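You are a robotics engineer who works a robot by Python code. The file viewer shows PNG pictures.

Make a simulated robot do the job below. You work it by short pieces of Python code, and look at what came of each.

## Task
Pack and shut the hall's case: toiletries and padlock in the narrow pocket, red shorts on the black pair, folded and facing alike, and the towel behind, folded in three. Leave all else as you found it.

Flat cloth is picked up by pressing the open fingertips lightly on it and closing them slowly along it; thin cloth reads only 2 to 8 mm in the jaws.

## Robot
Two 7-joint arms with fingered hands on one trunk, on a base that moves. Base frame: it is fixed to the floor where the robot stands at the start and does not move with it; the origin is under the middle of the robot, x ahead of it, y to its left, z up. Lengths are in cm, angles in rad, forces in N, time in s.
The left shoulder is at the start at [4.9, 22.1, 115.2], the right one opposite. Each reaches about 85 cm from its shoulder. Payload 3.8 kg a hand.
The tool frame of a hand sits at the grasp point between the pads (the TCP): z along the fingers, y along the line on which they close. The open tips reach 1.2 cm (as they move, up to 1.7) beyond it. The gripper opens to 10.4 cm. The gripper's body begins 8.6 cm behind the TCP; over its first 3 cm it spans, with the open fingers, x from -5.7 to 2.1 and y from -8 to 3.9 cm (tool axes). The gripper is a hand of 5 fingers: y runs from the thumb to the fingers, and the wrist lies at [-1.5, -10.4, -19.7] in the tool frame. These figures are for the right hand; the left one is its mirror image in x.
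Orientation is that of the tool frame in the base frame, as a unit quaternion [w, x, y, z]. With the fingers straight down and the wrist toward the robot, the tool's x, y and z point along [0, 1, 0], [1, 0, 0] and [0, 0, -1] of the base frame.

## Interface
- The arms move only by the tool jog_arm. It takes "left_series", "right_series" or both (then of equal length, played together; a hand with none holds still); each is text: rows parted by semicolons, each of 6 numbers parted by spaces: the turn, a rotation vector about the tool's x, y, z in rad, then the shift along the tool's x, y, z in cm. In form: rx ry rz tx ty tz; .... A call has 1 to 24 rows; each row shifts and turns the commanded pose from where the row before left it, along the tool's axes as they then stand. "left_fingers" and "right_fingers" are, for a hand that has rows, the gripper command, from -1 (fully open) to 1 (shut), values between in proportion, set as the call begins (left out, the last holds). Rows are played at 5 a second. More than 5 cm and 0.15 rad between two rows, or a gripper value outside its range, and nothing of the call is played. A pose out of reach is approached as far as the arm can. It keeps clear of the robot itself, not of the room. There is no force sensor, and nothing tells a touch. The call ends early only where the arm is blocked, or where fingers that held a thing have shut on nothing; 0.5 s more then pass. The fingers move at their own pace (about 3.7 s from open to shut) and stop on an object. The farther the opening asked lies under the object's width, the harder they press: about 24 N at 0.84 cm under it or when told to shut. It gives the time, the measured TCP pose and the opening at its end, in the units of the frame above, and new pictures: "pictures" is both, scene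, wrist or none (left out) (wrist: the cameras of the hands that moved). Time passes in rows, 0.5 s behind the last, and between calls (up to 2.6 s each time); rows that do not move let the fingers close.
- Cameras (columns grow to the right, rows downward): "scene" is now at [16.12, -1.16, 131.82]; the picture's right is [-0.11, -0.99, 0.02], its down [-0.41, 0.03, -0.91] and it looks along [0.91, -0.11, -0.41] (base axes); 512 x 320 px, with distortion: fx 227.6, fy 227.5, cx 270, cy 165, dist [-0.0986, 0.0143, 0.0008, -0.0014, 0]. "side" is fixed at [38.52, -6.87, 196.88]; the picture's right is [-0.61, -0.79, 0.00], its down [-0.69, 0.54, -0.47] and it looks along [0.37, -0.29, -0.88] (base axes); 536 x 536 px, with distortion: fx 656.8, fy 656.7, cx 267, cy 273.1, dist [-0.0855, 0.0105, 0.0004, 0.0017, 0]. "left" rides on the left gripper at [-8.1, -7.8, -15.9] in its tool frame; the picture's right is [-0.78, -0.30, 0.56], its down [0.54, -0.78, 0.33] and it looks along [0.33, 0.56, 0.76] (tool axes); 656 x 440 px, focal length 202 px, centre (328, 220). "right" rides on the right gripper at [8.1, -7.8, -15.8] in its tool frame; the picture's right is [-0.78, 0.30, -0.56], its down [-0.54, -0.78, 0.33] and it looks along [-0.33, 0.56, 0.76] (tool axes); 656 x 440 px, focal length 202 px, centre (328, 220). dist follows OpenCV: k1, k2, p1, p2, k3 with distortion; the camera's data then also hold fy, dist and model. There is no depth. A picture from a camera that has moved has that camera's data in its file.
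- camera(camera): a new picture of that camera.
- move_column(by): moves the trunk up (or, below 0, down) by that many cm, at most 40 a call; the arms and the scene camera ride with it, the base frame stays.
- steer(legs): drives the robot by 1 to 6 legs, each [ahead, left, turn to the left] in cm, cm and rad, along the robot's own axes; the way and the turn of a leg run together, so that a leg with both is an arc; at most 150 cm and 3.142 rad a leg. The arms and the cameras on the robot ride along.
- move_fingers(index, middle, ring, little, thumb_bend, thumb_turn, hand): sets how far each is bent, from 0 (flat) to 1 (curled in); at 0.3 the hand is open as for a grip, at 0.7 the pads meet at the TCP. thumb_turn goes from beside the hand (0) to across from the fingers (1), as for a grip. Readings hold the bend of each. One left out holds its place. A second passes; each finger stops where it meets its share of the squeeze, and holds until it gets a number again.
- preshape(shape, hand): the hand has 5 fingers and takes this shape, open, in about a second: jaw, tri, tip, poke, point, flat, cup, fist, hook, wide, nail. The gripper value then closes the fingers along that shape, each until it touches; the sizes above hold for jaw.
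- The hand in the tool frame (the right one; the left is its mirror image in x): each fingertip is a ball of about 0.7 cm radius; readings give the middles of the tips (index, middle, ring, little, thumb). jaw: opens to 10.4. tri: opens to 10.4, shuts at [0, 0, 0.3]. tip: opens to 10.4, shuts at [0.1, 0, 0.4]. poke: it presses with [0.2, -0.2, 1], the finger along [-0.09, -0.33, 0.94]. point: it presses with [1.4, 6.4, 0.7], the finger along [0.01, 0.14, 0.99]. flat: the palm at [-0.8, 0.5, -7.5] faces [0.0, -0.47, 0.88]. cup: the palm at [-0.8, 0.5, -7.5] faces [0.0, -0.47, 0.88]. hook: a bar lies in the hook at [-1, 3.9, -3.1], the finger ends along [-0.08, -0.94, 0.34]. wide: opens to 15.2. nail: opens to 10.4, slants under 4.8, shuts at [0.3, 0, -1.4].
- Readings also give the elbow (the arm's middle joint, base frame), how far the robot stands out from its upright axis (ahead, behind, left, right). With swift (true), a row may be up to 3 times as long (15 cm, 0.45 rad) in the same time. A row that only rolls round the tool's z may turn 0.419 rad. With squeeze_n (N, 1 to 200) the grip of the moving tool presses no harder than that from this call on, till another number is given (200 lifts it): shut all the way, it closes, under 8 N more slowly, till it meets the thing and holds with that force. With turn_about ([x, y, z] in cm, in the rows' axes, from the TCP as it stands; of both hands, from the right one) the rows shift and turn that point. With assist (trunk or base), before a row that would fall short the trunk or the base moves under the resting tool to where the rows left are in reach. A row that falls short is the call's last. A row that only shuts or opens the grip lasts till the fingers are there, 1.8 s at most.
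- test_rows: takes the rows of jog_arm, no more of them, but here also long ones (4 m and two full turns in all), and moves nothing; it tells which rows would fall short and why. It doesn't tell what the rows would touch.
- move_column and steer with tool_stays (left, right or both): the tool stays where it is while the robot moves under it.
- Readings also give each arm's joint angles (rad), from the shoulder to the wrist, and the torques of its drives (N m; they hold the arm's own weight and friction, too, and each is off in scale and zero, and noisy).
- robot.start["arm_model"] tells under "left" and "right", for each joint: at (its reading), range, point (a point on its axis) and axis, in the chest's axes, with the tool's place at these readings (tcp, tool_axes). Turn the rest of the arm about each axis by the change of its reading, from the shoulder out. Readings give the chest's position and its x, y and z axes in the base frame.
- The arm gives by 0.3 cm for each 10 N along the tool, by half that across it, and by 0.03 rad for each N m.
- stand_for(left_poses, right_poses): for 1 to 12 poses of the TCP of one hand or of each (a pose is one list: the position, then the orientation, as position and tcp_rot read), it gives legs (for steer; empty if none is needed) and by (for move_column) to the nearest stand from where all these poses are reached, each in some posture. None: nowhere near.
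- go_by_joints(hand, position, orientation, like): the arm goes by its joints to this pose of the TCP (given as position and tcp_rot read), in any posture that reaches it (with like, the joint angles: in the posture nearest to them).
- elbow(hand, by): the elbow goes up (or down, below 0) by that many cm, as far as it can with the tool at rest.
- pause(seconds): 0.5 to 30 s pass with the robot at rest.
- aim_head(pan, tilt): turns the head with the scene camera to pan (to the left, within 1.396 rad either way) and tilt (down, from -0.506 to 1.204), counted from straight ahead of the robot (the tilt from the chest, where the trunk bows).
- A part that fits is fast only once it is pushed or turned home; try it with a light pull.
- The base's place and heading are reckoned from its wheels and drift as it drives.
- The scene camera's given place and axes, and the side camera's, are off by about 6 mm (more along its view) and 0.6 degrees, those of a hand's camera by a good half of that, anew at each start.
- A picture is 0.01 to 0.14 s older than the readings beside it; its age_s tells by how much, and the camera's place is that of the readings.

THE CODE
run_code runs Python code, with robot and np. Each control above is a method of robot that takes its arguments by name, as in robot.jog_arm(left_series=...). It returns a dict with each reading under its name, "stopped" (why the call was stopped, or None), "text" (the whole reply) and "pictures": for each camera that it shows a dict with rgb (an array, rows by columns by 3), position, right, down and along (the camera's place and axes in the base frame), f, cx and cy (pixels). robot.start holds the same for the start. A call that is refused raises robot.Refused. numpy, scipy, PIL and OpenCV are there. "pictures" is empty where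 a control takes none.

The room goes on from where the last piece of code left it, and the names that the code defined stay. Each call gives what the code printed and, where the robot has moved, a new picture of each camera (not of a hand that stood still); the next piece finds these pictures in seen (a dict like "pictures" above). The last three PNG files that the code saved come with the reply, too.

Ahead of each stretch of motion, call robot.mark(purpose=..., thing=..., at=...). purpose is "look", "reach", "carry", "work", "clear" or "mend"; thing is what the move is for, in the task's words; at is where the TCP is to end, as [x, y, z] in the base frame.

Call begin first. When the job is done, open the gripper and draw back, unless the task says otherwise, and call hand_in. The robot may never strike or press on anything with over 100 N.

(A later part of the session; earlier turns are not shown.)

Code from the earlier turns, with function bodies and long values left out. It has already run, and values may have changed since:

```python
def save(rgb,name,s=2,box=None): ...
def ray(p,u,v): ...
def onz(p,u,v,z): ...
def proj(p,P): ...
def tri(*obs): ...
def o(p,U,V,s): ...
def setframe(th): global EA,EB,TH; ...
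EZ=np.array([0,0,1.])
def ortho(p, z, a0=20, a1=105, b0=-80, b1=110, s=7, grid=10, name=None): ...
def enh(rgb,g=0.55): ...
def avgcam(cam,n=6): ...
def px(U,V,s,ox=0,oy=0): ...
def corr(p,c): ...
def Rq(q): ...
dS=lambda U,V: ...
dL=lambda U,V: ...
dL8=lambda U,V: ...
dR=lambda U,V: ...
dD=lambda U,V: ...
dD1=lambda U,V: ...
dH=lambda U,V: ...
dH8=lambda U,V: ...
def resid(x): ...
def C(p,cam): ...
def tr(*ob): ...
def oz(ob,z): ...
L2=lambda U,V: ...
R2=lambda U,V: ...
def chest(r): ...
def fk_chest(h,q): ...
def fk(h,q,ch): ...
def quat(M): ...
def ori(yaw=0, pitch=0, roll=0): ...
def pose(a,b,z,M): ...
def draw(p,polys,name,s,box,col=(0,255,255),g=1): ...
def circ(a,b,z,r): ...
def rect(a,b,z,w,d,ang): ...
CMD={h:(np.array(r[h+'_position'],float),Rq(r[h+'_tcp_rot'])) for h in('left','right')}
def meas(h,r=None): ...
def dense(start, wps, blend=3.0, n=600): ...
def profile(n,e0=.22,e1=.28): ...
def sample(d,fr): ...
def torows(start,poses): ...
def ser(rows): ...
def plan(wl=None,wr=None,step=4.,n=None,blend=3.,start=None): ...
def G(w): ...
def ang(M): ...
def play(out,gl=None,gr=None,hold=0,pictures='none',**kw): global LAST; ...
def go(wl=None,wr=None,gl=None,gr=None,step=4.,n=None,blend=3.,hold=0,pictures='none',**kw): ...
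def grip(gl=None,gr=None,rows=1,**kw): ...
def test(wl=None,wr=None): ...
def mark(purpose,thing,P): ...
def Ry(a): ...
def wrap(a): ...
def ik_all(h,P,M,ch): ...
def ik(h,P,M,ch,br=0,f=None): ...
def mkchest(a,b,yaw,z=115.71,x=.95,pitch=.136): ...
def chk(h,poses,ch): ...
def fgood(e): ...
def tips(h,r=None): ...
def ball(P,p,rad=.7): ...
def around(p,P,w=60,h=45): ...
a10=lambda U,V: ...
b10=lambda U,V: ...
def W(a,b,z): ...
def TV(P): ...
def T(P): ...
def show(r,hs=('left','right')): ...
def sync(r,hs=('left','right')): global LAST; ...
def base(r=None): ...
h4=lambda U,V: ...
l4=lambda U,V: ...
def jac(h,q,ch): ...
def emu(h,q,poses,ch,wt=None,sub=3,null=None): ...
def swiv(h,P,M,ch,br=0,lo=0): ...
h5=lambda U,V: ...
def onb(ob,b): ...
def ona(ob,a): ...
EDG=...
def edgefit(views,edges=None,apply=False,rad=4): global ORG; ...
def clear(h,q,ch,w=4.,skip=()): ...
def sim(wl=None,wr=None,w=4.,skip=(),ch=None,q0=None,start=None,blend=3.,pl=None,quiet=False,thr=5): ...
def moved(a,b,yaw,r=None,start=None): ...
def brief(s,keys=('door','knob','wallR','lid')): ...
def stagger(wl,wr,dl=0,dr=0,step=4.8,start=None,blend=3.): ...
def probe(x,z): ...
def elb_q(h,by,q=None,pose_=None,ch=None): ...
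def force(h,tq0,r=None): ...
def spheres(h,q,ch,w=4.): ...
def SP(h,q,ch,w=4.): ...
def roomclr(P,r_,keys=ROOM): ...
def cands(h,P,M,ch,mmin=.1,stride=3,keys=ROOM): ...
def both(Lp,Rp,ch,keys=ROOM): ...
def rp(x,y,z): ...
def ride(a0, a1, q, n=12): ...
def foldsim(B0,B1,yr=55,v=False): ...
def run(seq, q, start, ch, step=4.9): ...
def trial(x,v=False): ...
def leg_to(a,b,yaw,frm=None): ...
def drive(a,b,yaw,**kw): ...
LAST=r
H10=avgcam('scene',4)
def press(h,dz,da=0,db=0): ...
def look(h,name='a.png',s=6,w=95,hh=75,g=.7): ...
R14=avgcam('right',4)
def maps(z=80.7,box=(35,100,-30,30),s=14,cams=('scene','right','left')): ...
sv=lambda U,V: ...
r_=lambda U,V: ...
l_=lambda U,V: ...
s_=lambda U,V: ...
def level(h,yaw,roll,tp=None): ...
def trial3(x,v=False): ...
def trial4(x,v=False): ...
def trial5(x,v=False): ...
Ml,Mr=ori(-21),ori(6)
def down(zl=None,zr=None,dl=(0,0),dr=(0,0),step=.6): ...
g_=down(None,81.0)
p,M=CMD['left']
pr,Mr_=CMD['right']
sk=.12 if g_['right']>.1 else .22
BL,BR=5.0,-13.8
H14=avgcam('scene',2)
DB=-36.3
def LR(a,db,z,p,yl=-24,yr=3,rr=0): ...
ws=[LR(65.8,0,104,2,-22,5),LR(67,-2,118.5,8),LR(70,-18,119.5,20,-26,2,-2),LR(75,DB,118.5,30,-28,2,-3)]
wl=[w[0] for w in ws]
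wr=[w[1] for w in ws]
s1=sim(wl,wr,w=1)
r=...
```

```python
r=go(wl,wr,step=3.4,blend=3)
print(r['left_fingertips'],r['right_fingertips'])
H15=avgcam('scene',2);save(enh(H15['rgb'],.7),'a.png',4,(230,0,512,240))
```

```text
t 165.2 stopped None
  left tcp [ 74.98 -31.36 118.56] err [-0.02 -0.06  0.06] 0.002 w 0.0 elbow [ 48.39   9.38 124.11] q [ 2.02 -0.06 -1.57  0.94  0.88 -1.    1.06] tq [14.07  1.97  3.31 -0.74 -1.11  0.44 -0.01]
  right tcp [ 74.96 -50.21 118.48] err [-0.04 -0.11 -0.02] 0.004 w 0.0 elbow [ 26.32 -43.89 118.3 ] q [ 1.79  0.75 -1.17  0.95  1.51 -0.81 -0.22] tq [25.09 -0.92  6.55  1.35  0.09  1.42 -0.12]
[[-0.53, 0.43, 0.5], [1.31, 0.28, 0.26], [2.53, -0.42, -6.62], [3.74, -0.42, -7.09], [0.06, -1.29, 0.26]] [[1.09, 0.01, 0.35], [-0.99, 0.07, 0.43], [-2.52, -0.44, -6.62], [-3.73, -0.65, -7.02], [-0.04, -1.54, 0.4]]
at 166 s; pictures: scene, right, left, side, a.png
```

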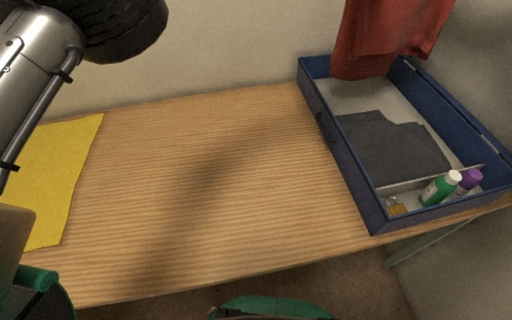

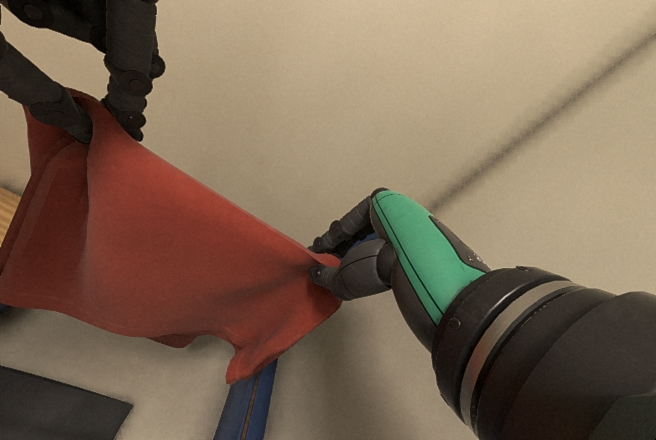

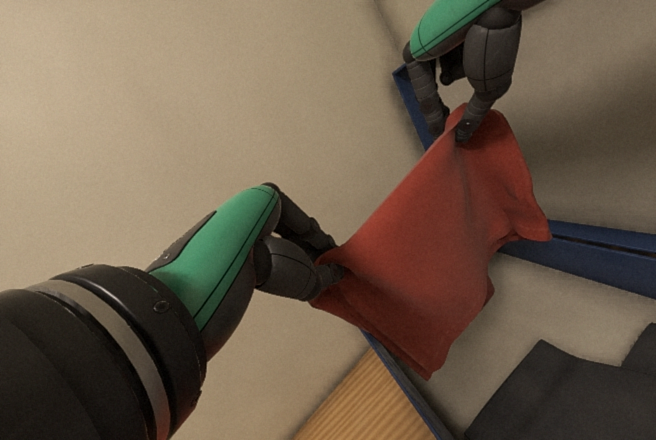

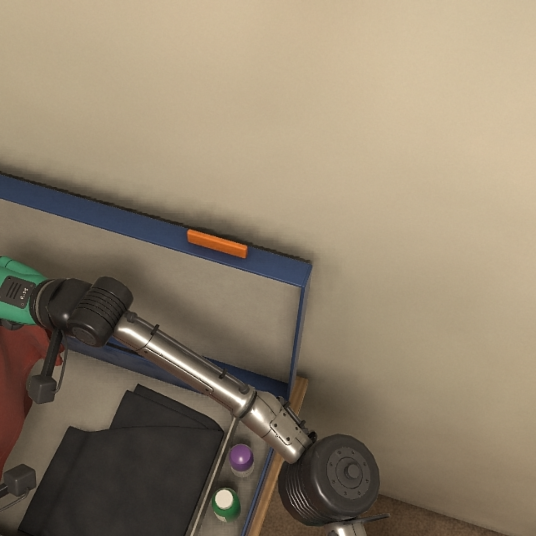

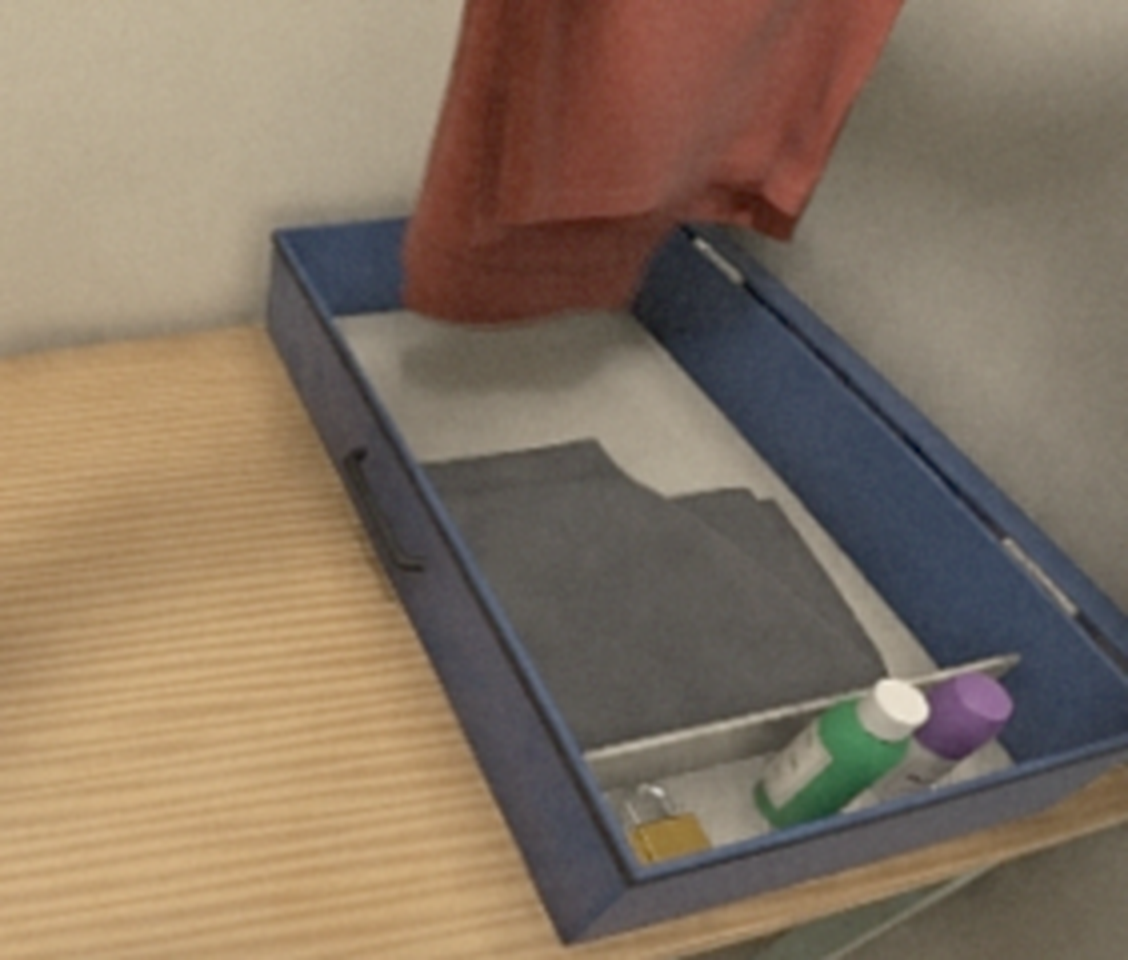

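```python
L15=avgcam('left',2);R18=avgcam('right',2);H15=avgcam('scene',2)
s_=lambda U,V:('scene',H15,px(U,V,4,230,0));l_=lambda U,V:('left',L15,(U,V));r_=lambda U,V:('right',R18,(U,V))
print('hem R',tr(s_(793,237),l_(552,238),r_(229,383))[:2]);print('waist R',tr(s_(632,302),l_(494,292),r_(190,346))[:2]);print('hem L',tr(s_(497,222),l_(428,379))[:2])
print('waist L',ona(s_(406,303),77),ona(s_(406,303),79),ona(s_(470,323),76))
edgefit([(C(H15,'scene'),list(EDG))]);
save(enh(L15['rgb'],.7),'a.png',3,(280,80,656,440));save(enh(R18['rgb'],.7),'b.png',3,(0,80,380,440))
```

```text
hem R (array([ 70.86, -52.48,  99.17]), [0.4, 0.31, 0.36])
waist R (array([ 76.73, -46.94,  90.62]), [0.4, 0.86, 0.55])
hem L (array([ 70.61, -29.73, 101.8 ]), [0.14, 0.14])
waist L [ 77.   -28.59  92.43] [ 79.   -29.69  91.05] [ 76.   -33.47  90.85]
shift [ 0.5  -0.06] deg 0.06 [('leftbot', 6, 0.1), ('farfloor', 5, 0.4), ('rightfloor', 24, -0.1), ('fartop', 7, -0.1)]
at 166 s; pictures: a.png, b.png
```

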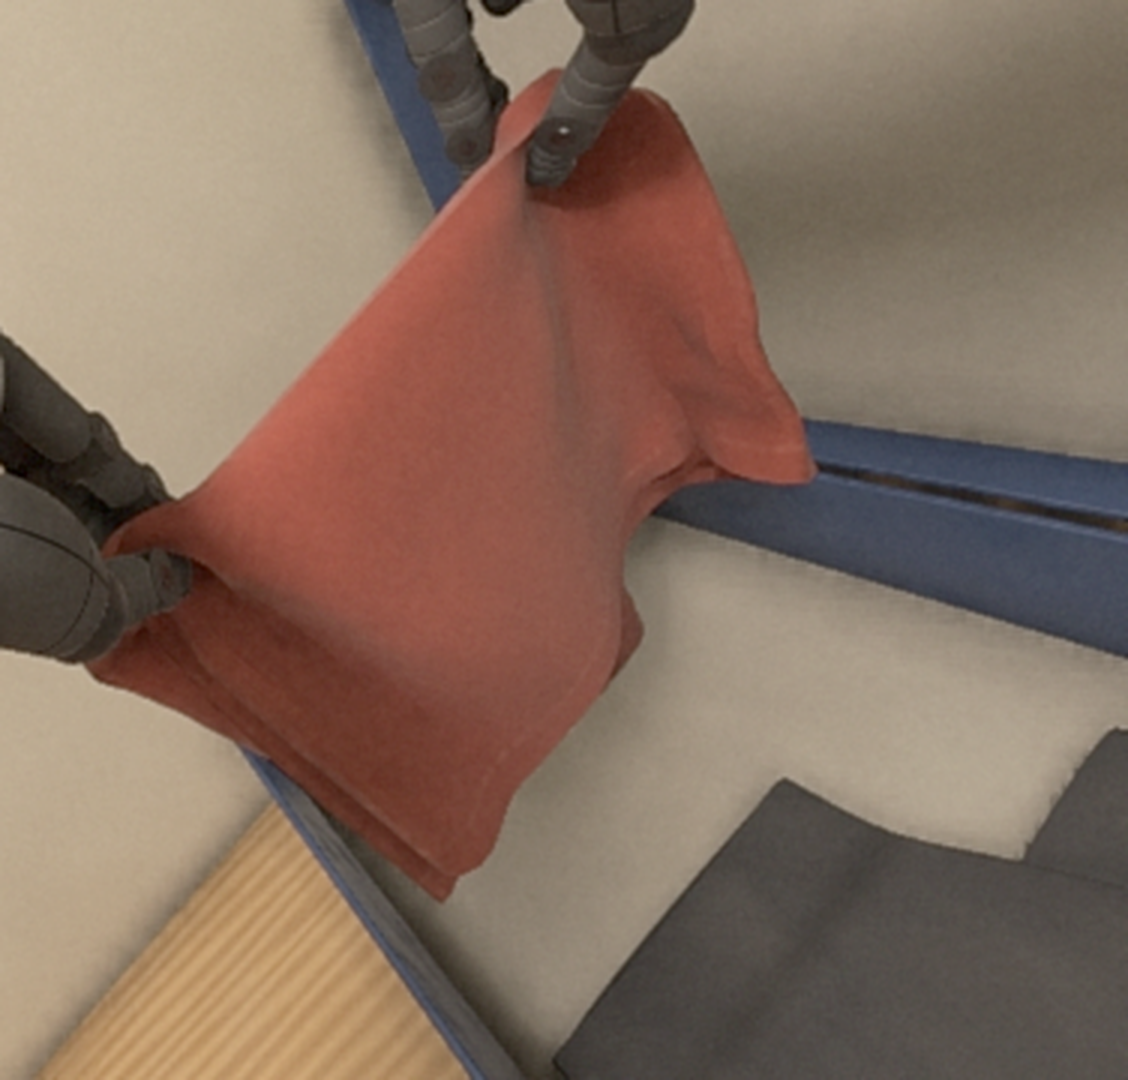

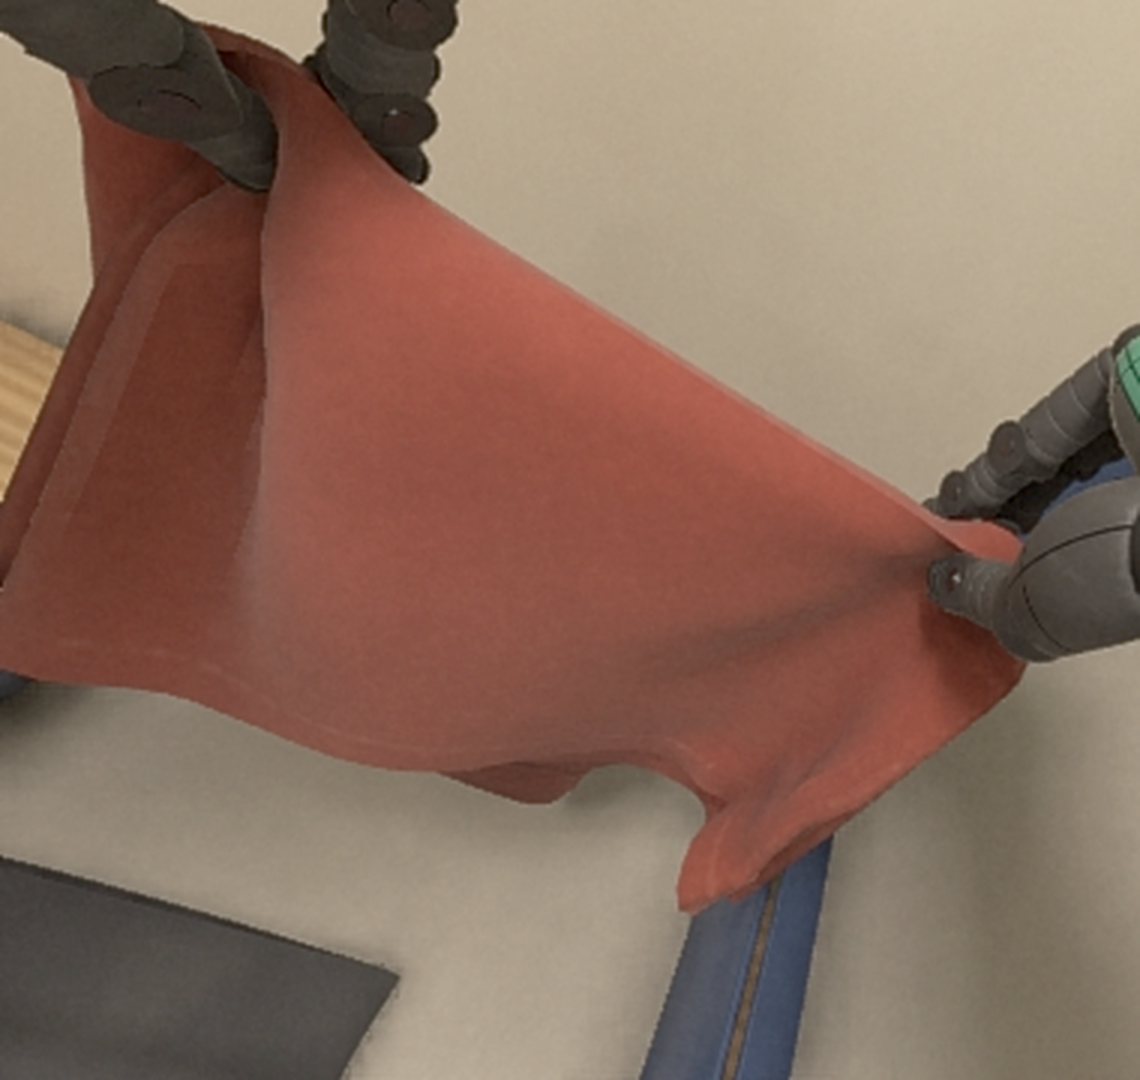

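```python
DB=-35.9
ws=[LR(78.5,DB,111,30,-27,2,-3),LR(69.5,DB,101,24,-26,2,-3),LR(61,DB,96.5,16,-25,2,-3),LR(53,DB,89,6,-24,2,-3),LR(50,DB,86,2,-24,2,-3)]
wl=[w[0] for w in ws];wr=[w[1] for w in ws]
s1=sim(wl,wr,w=1,blend=2)
e=LR(48,DB,83.8,-4,-24,2,-3)
s2=sim([e[0]],[e[1]],q0=s1['q'],start=s1['start'],w=3.5)
```

```text
left n 23 margin 0.24 j2@22 end q [ 1.61 -0.16 -1.77  1.41  0.81 -1.36  1.62] elbow [ 48.05   6.37 111.84] {'table': (4.7, 'tip', 22), 'caseL': (2.0, 'curl', 22), 'div': (3.6, 'th', 22)}
right n 23 margin 0.62 j4@4 end q [ 1.29  1.45 -1.4   1.8   1.39 -0.66  0.03] elbow [  6.91 -48.94 113.06] {'table': (4.7, 'tip', 22), 'caseR': (4.4, 'curl', 22), 'div': (3.5, 'th', 22), 'lid': (4.4, 'wr', 20), 'purple': (2.9, 'thb', 22), 'green': (4.5, 'thb', 22)}
arm-arm (0.8, 'cam', 'cam', 22)
left n 2 margin 0.21 j2@1 end q [ 1.56 -0.19 -1.76  1.35  0.88 -1.36  1.58] elbow [ 47.37   5.68 110.56] {'table': (2.3, 'tip', 1), 'caseL': (1.6, 'curl', 0), 'div': (0.4, 'th', 1)}
right n 2 margin 0.72 j4@0 end q [ 1.28  1.44 -1.42  1.78  1.39 -0.74  0.03] elbow [  7.22 -48.95 112.79] {'table': (2.3, 'tip', 1), 'caseR': (4.3, 'curl', 1), 'div': (0.2, 'th', 1), 'lid': (4.2, 'wr', 1), 'purple': (0.6, 'thb', 1), 'green': (3.7, 'thb', 1)}
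arm-arm (0.2, 'cam', 'cam', 1)
at 166 s; pictures: none, as the robot has not moved
```

```python
ws=[LR(78.5,DB,111,30,-28,2,-2),LR(69.5,DB,101,24,-27,3,-1),LR(61,DB,96.5,16,-26,4,0),LR(53,DB,89,6,-26,4,0),LR(50.5,DB,86.5,2,-26,4,0)]
wl=[w[0] for w in ws];wr=[w[1] for w in ws]
s1=sim(wl,wr,w=1,blend=2)
if s1['aa'][0]>1.5 and s1['info']['right'][1]['lid'][0]>2:
    r=go(wl,wr,step=2.6,blend=2)
    V3=maps(81.8,(35,100,-65,-15))
```

```text
left n 23 margin 0.26 j2@22 end q [ 1.62 -0.14 -1.76  1.42  0.81 -1.34  1.58] elbow [ 48.38   6.83 112.14] {'caseL': (2.4, 'curl', 22), 'div': (4.3, 'th', 22)}
right n 23 margin 0.61 j4@4 end q [ 1.26  1.43 -1.35  1.74  1.54 -0.69 -0.11] elbow [  7.46 -48.97 112.77] {'caseR': (4.3, 'curl', 22), 'div': (4.1, 'th', 22), 'lid': (2.9, 'wr', 18), 'purple': (3.6, 'thb', 22)}
arm-arm (2.3, 'cam', 'cam', 22)
t 170.8 stopped None
  left tcp [ 50.39 -30.92  86.56] err [-0.11 -0.02  0.06] 0.001 w 0.0 elbow [ 47.88   7.44 108.11] q [ 1.46 -0.12 -1.61  1.42  0.65 -1.44  1.48] tq [10.67 -1.82  3.9   3.66 -0.5  -0.31 -0.1 ]
  right tcp [ 50.46 -49.72  86.48] err [-0.04 -0.02 -0.02] 0.006 w 0.0 elbow [  7.32 -48.93 112.81] q [ 1.24  1.43 -1.33  1.74  1.54 -0.69 -0.11] tq [14.16  7.7   7.77 -1.01 -0.36  0.71 -0.16]
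at 171 s; pictures: scene, right, left, side, a.png, b.png, c.png
```

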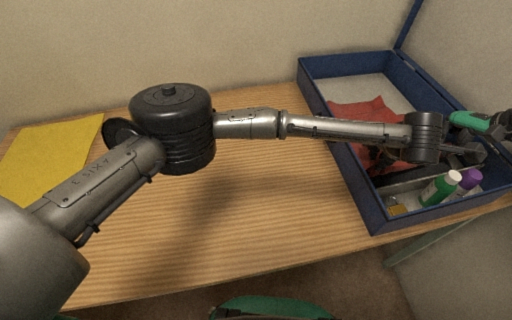

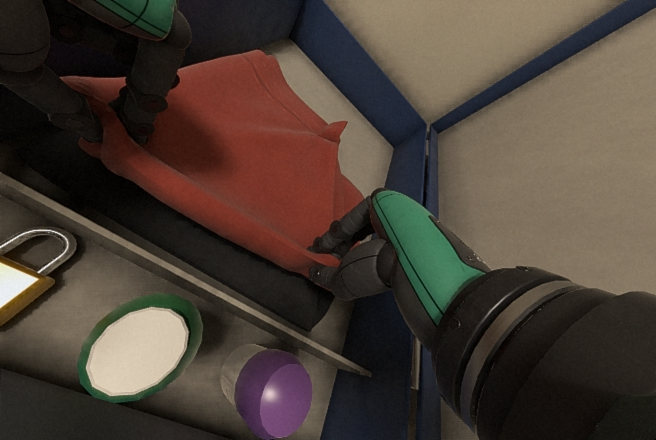

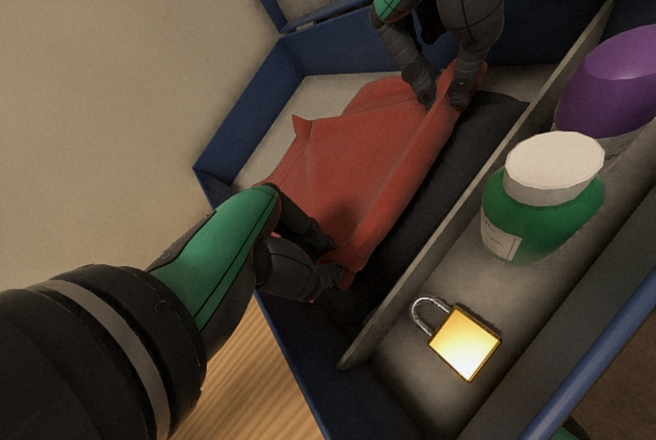

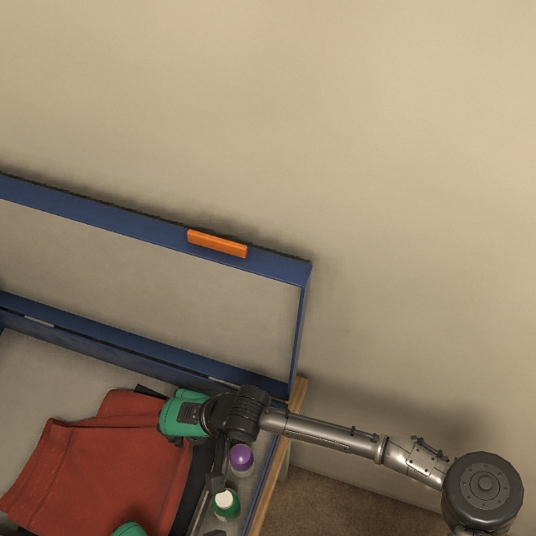

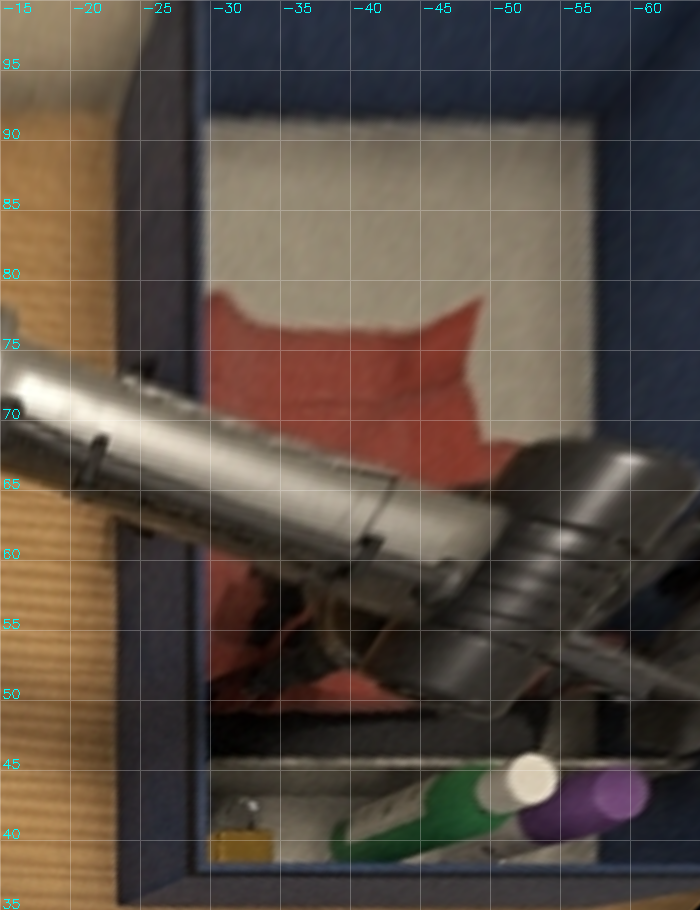

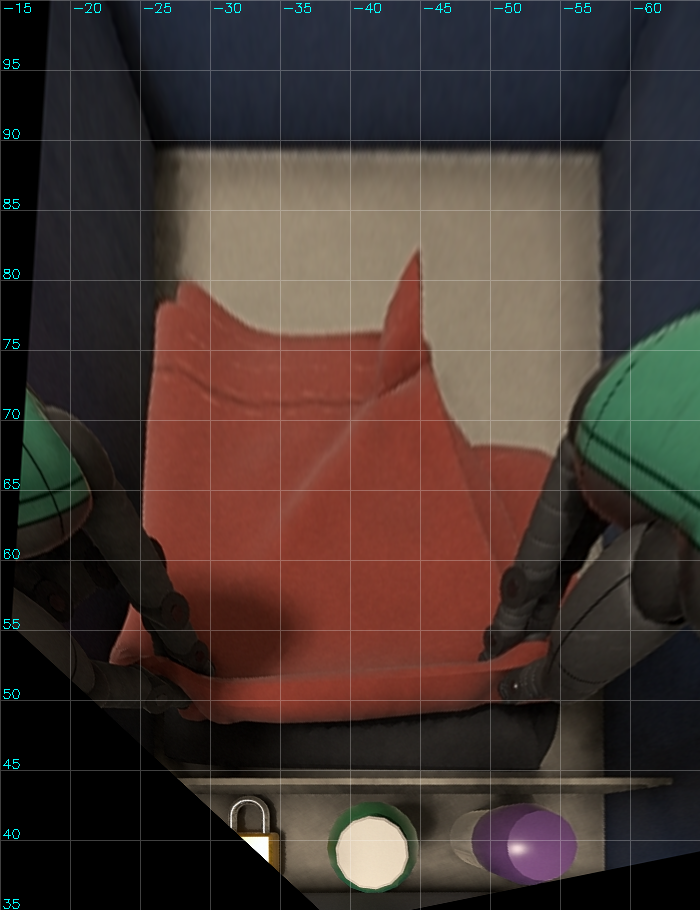

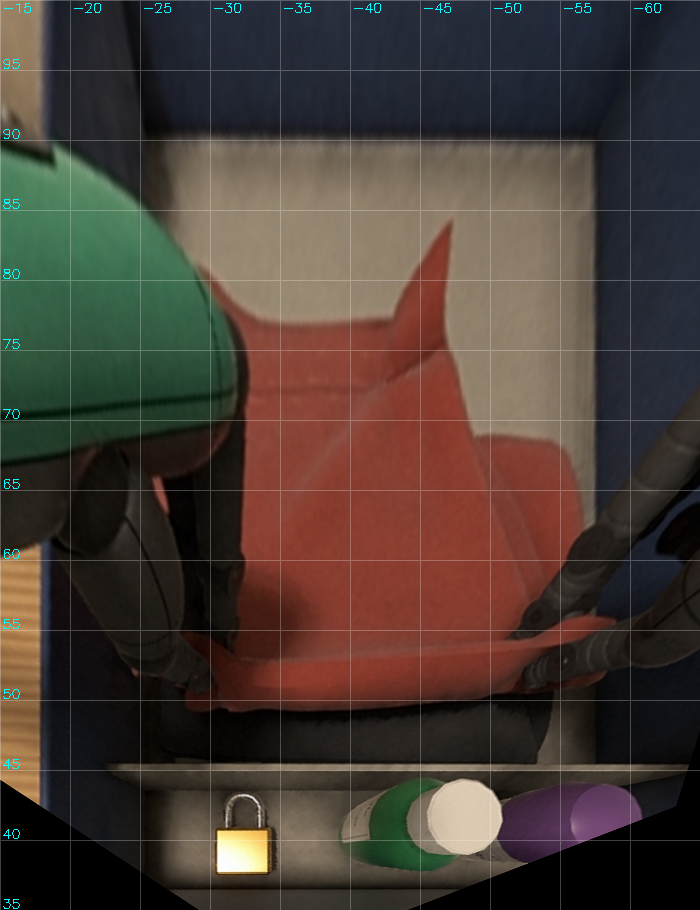

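```python
ws=[LR(46.9,DB-.2,86.2,0,-26,4,0),LR(47.6,DB-.2,84.6,-3,-26,4,0)]
wl=[w[0] for w in ws];wr=[w[1] for w in ws]
s1=sim(wl,wr,w=1.5,blend=.5)
r=go(wl,wr,step=1.2,blend=.5)
mark('clear','red shorts',W(56,-40,102))
e0=LR(47.6,DB-.2,84.6,-3,-26,4,0)
pl={h:[(e0[i][0]+EA*.8*min(1,k/6),e0[i][1]) for k in range(1,9)] for i,h in enumerate(('left','right'))}
r=play(pl,gl=G(3.4),gr=G(3.4))
print(r['left_fingertips'],r['right_fingertips'])
look('left','a.png',3,200,150);look('right','b.png',3,200,150);
```

```text
left n 3 margin 0.23 j2@2 end q [ 1.42 -0.17 -1.61  1.38  0.7  -1.45  1.47] elbow [ 46.91   6.44 107.09] {'table': (3.2, 'tip', 2), 'caseL': (1.9, 'curl', 2), 'div': (1.0, 'th', 2)}
right n 3 margin 0.71 j4@1 end q [ 1.22  1.46 -1.34  1.76  1.53 -0.74 -0.11] elbow [  6.57 -48.88 112.94] {'table': (3.2, 'tip', 2), 'caseR': (3.8, 'curl', 2), 'div': (0.8, 'th', 2), 'lid': (2.8, 'wr', 2), 'purple': (0.7, 'thb', 2), 'green': (4.1, 'thb', 1)}
arm-arm (1.6, 'cam', 'cam', 2)
t 172.4 stopped None
  left tcp [ 47.38 -31.16  84.87] err [-0.22 -0.06  0.27] 0.003 w 0.0 elbow [ 46.86   6.44 107.29] q [ 1.42 -0.17 -1.61  1.38  0.7  -1.45  1.47] tq [ 9.49 -0.82  2.87  2.45 -0.45 -0.49 -0.15]
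  right tcp [ 47.49 -49.89  84.62] err [-0.11  0.01  0.02] 0.003 w 0.0 elbow [  6.51 -48.85 113.01] q [ 1.21  1.46 -1.34  1.76  1.53 -0.74 -0.11] tq [13.54  7.53  7.51 -0.68 -0.61  0.75 -0.15]
t 174.5 stopped None
  left tcp [ 48.3  -31.1   84.66] err [-0.1  -0.    0.06] 0.002 w 2.78 elbow [ 46.98   6.61 107.31] q [ 1.42 -0.16 -1.61  1.37  0.7  -1.44  1.46] tq [10.72 -2.26  3.8   3.34 -0.81 -0.06 -0.01]
  right tcp [ 48.33 -49.93  84.65] err [-0.07 -0.03  0.05] 0.003 w 3.53 elbow [  7.11 -48.88 112.7 ] q [ 1.22  1.43 -1.33  1.74  1.52 -0.75 -0.11] tq [12.87  6.08  7.61  0.08  0.08  0.87 -0.12]
[[-0.81, 2.14, 0.36], [0.92, 2.01, 0.44], [2.43, -0.56, -6.09], [3.57, -0.7, -6.68], [0.05, -1.89, 0.19]] [[0.88, 2.42, 0.4], [-0.93, 2.44, 0.47], [-2.43, -0.7, -5.55], [-3.55, -0.84, -6.2], [0.05, -2.67, 0.39]]
at 174 s; pictures: scene, right, left, side, a.png, b.png
```

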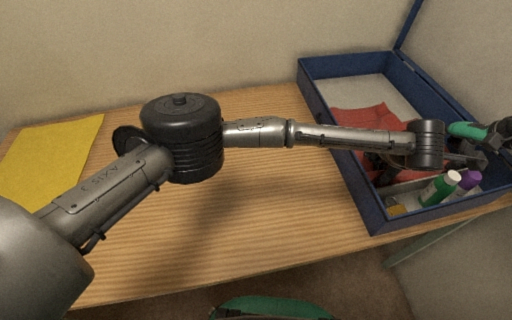

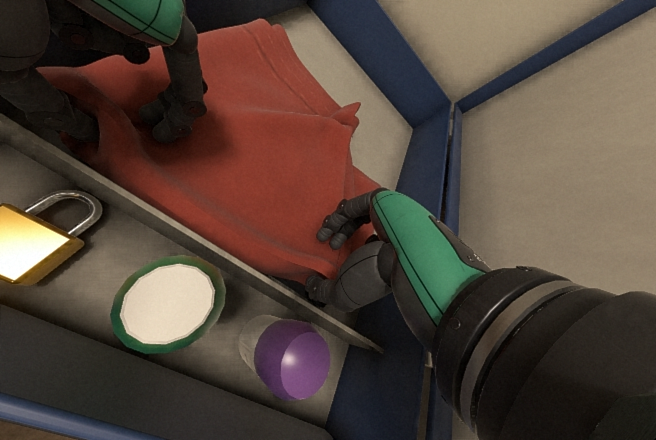

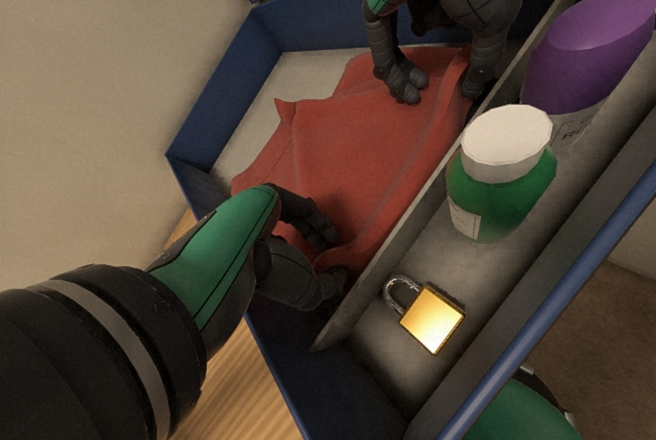

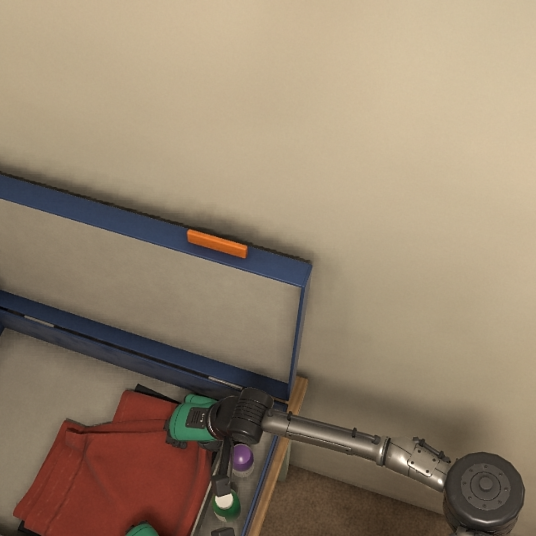

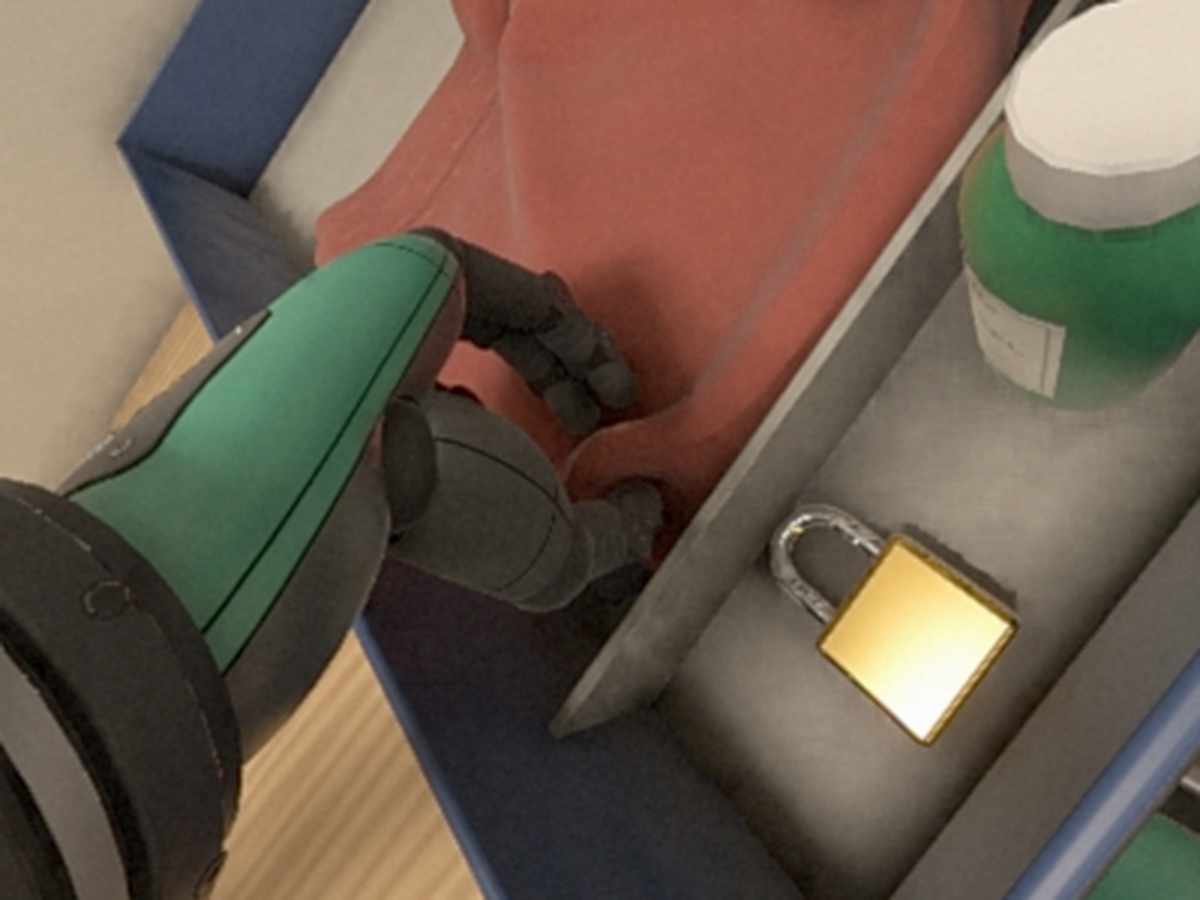

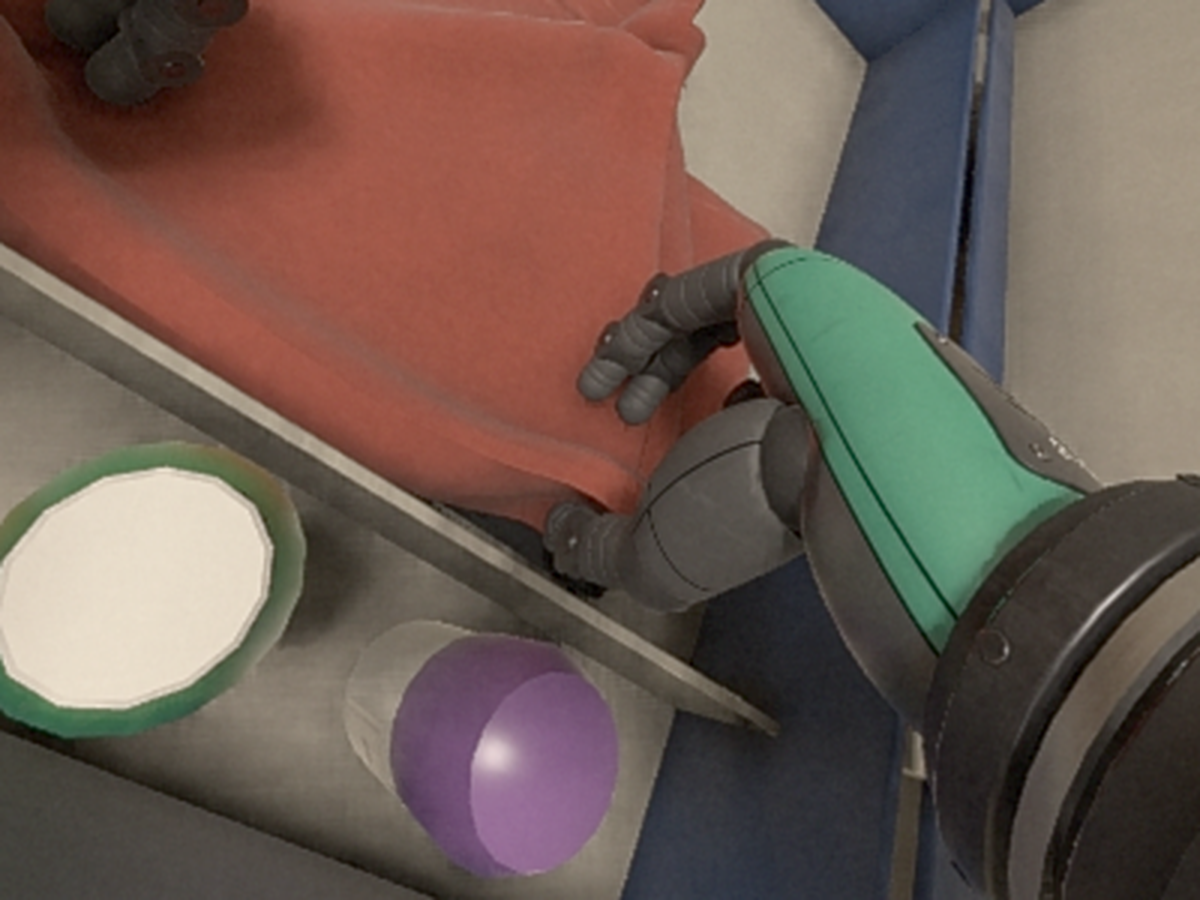

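```python
wl=[(CMD['left'][0]+EZ*7+EA*.3,CMD['left'][1]),(W(56,-20,103),ori(-30))];wr=[(CMD['right'][0]+EZ*8+EA*.2,CMD['right'][1]),(W(54,-45,103),ori(0,8))]
s1=sim(wl,wr,w=3.4,blend=2)
if s1['aa'][0]>1.2 and s1['info']['right'][1]['lid'][0]>2:
    r=go(wl,wr,step=2.8,blend=2)
    V4=maps(81.8,(35,100,-65,-15),cams=('side','right','left'))
```

```text
left n 13 margin 0.24 j2@0 end q [ 1.65  0.27 -1.31  1.78  0.95 -1.61  1.2 ] elbow [ 52.52  18.04 114.5 ] {'table': (4.2, 'tip', 0), 'caseL': (2.2, 'curl', 0), 'div': (1.7, 'th', 0)}
right n 13 margin 0.63 j4@12 end q [ 1.46  1.39 -1.14  1.88  1.44 -0.99  0.2 ] elbow [  8.72 -49.11 114.65] {'table': (4.0, 'tip', 0), 'caseR': (3.9, 'curl', 0), 'div': (1.3, 'th', 0), 'lid': (2.9, 'wr', 0), 'purple': (1.7, 'thb', 0), 'green': (4.5, 'thb', 0)}
arm-arm (1.6, 'cam', 'cam', 0)
t 177.9 stopped None
  left tcp [ 55.9  -19.98 103.11] err [-0.1   0.02  0.11] 0.005 w 3.38 elbow [ 52.63  18.35 116.21] q [ 1.71  0.28 -1.37  1.78  1.01 -1.57  1.23] tq [11.38 -0.63  4.66  1.39 -0.8   0.14 -0.01]
  right tcp [ 53.96 -44.98 103.  ] err [-0.04  0.02 -0.  ] 0.004 w 3.53 elbow [  8.66 -49.11 114.89] q [ 1.5   1.4  -1.18  1.89  1.45 -0.99  0.21] tq [13.5   2.19  7.82 -0.11 -0.21  0.94 -0.09]
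at 178 s; pictures: scene, right, left, side, a.png, b.png, c.png
```

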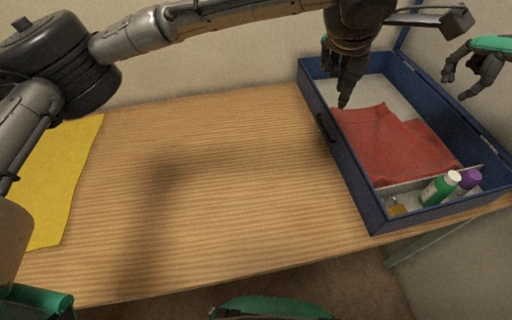

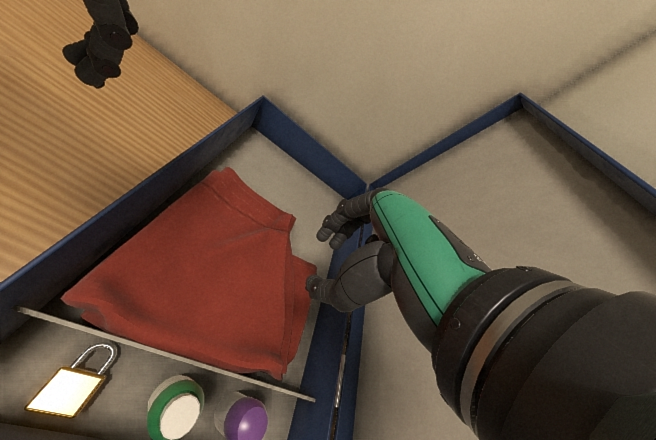

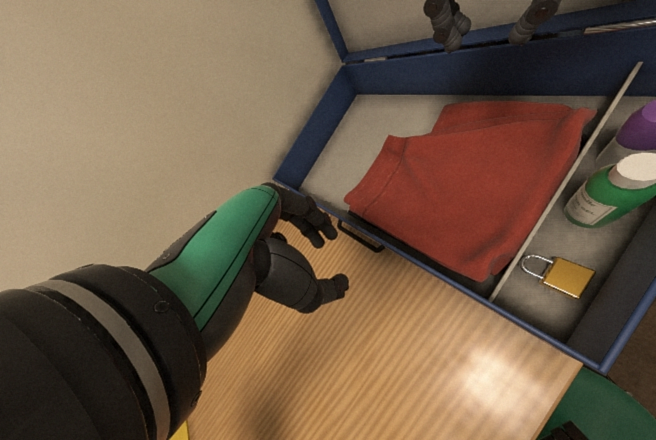

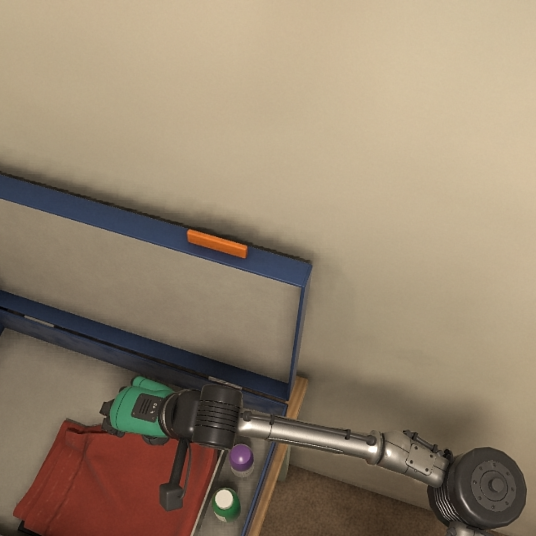

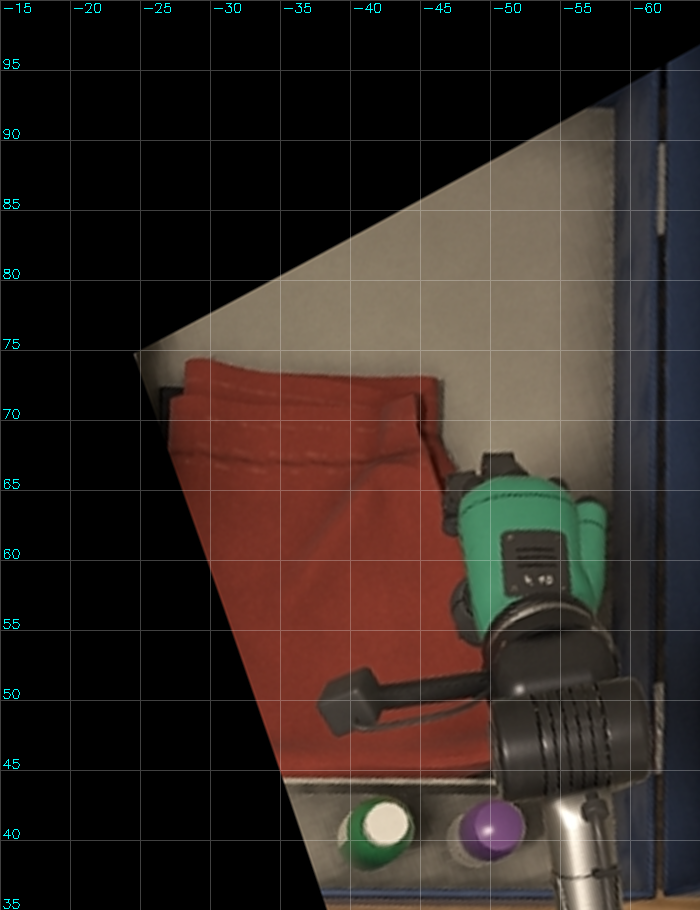

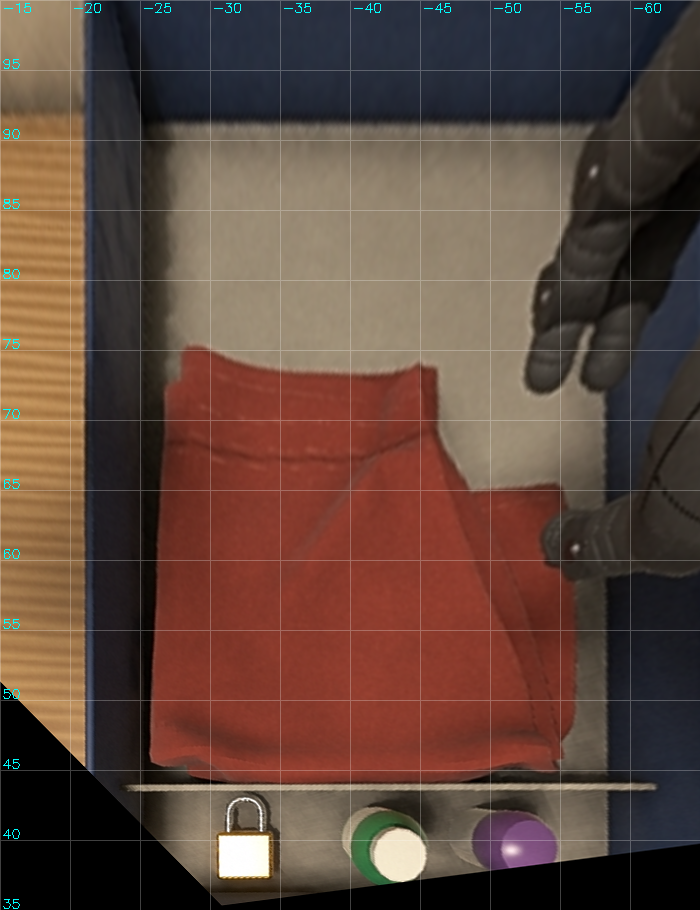

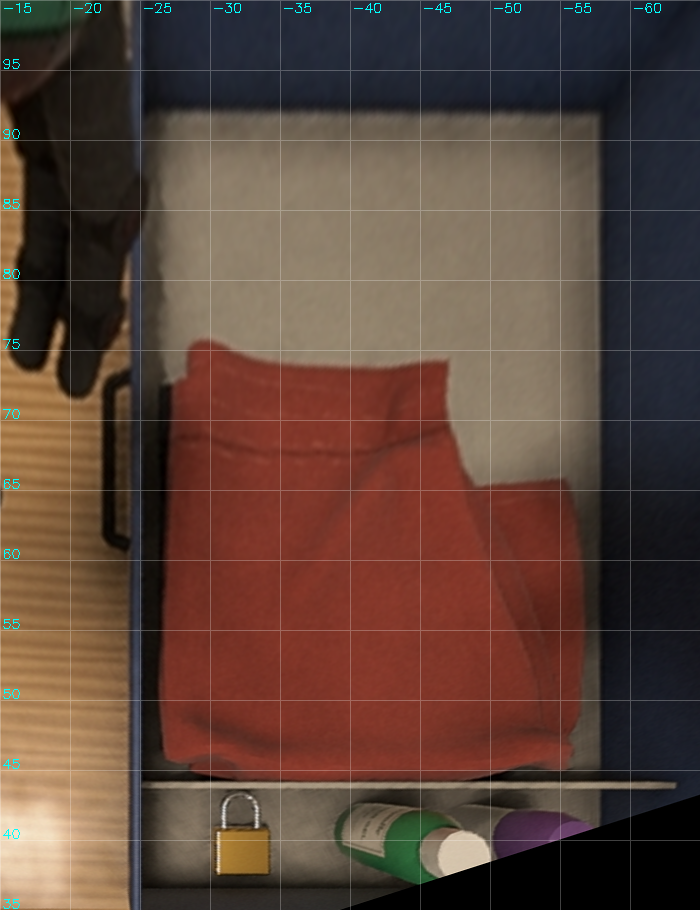

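```python
ortho(C(H10,'scene'),80.5,a0=40,a1=100,b0=35,b1=85,s=14,grid=5,name='a.png');ortho(C(R14,'right'),80.5,a0=40,a1=100,b0=35,b1=85,s=14,grid=5,name='b.png')
QN={h:np.array(LAST[h+'_joint angles']) for h in('left','right')}
for by in(-14,-8,0,8,14):
  for yl in(0,15,30):
    q=dict(QN)
    if by: q['left']=elb_q('left',by)
    M=ori(yl);bs=46.2+6*np.sin(np.radians(yl))
    o1=run([([(W(66,20,94),ori(yl*.6-10)),(W(70,bs,86),M),(W(70,bs,81.2),M)],None),([(W(68,bs-61.5,81.2),M)],None)],q,dict(CMD),chest(LAST))
    print(by,yl,np.round(o1[2:5],2),o1[5],T(fk('left',q['left'],chest(LAST))[2][3]),T(fk('left',o1[0]['left'],chest(LAST))[2][3]))
```

```text
-14 0 [ 0.04 -6.2   9.68] {'mg': (0, 'l', 6), 'rc': (0, 12), 'aa': (0, 0)} [ 47.35  11.78 101.82] [40.02 12.91 92.96]
-14 15 [ 0.02 -6.2   9.54] {'mg': (0, 'l', 6), 'rc': (0, 12), 'aa': (0, 0)} [ 47.35  11.78 101.82] [40.28 12.06 93.53]
-14 30 [-0.01 -6.2   9.49] {'mg': (0, 'l', 6), 'rc': (0, 14), 'aa': (0, 0)} [ 47.35  11.78 101.82] [40.91 11.06 94.54]
-8 0 [ 0.19 -3.8   9.68] {'mg': (0, 'l', 6), 'rc': (0, 10), 'aa': (0, 0)} [ 50.96  15.41 107.52] [46.82 17.21 98.24]
-8 15 [ 0.17 -3.8   9.54] {'mg': (0, 'l', 6), 'rc': (0, 12), 'aa': (0, 0)} [ 50.96  15.41 107.52] [46.86 16.07 98.68]
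-8 30 [ 0.14 -3.8   9.49] {'mg': (0, 'l', 6), 'rc': (0, 12), 'aa': (0, 0)} [ 50.96  15.41 107.52] [46.72 14.58 99.11]
0 0 [ 0.23 -3.8   9.68] {'mg': (0, 'l', 4), 'rc': (0, 10), 'aa': (0, 0)} [ 52.59  18.34 116.21] [ 51.09  18.05 106.22]
0 15 [ 0.23 -3.8   9.54] {'mg': (0, 'l', 4), 'rc': (0, 12), 'aa': (0, 0)} [ 52.59  18.34 116.21] [ 50.89  16.8  106.29]
0 30 [ 0.23 -3.8   9.49] {'mg': (0, 'l', 4), 'rc': (0, 12), 'aa': (0, 0)} [ 52.59  18.34 116.21] [ 50.56  15.35 106.29]
8 0 [ 0.23 -3.8   9.68] {'mg': (0, 'l', 4), 'rc': (0, 10), 'aa': (0, 0)} [ 51.51  19.17 123.6 ] [ 52.16  16.46 112.74]
8 15 [ 0.23 -3.8   9.54] {'mg': (0, 'l', 4), 'rc': (0, 12), 'aa': (0, 0)} [ 51.51  19.17 123.6 ] [ 51.88  15.27 112.58]
8 30 [ 0.23 -3.8   9.49] {'mg': (0, 'l', 4), 'rc': (0, 12), 'aa': (0, 0)} [ 51.51  19.17 123.6 ] [ 51.49  13.99 112.17]
14 0 [-1.36 -3.8   9.68] {'mg': (1, 'l', 3), 'rc': (0, 10), 'aa': (0, 0)} [ 48.34  18.49 130.54] [42.24 14.54 94.11]
14 15 [-1.5  -3.8   9.54] {'mg': (1, 'l', 3), 'rc': (0, 12), 'aa': (0, 0)} [ 48.34  18.49 130.54] [44.37 14.8  96.1 ]
14 30 [-1.53 -3.8   9.49] {'mg': (1, 'l', 3), 'rc': (0, 12), 'aa': (0, 0)} [ 48.34  18.49 130.54] [44.82 13.62 97.12]
at 178 s; pictures: a.png, b.png
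```

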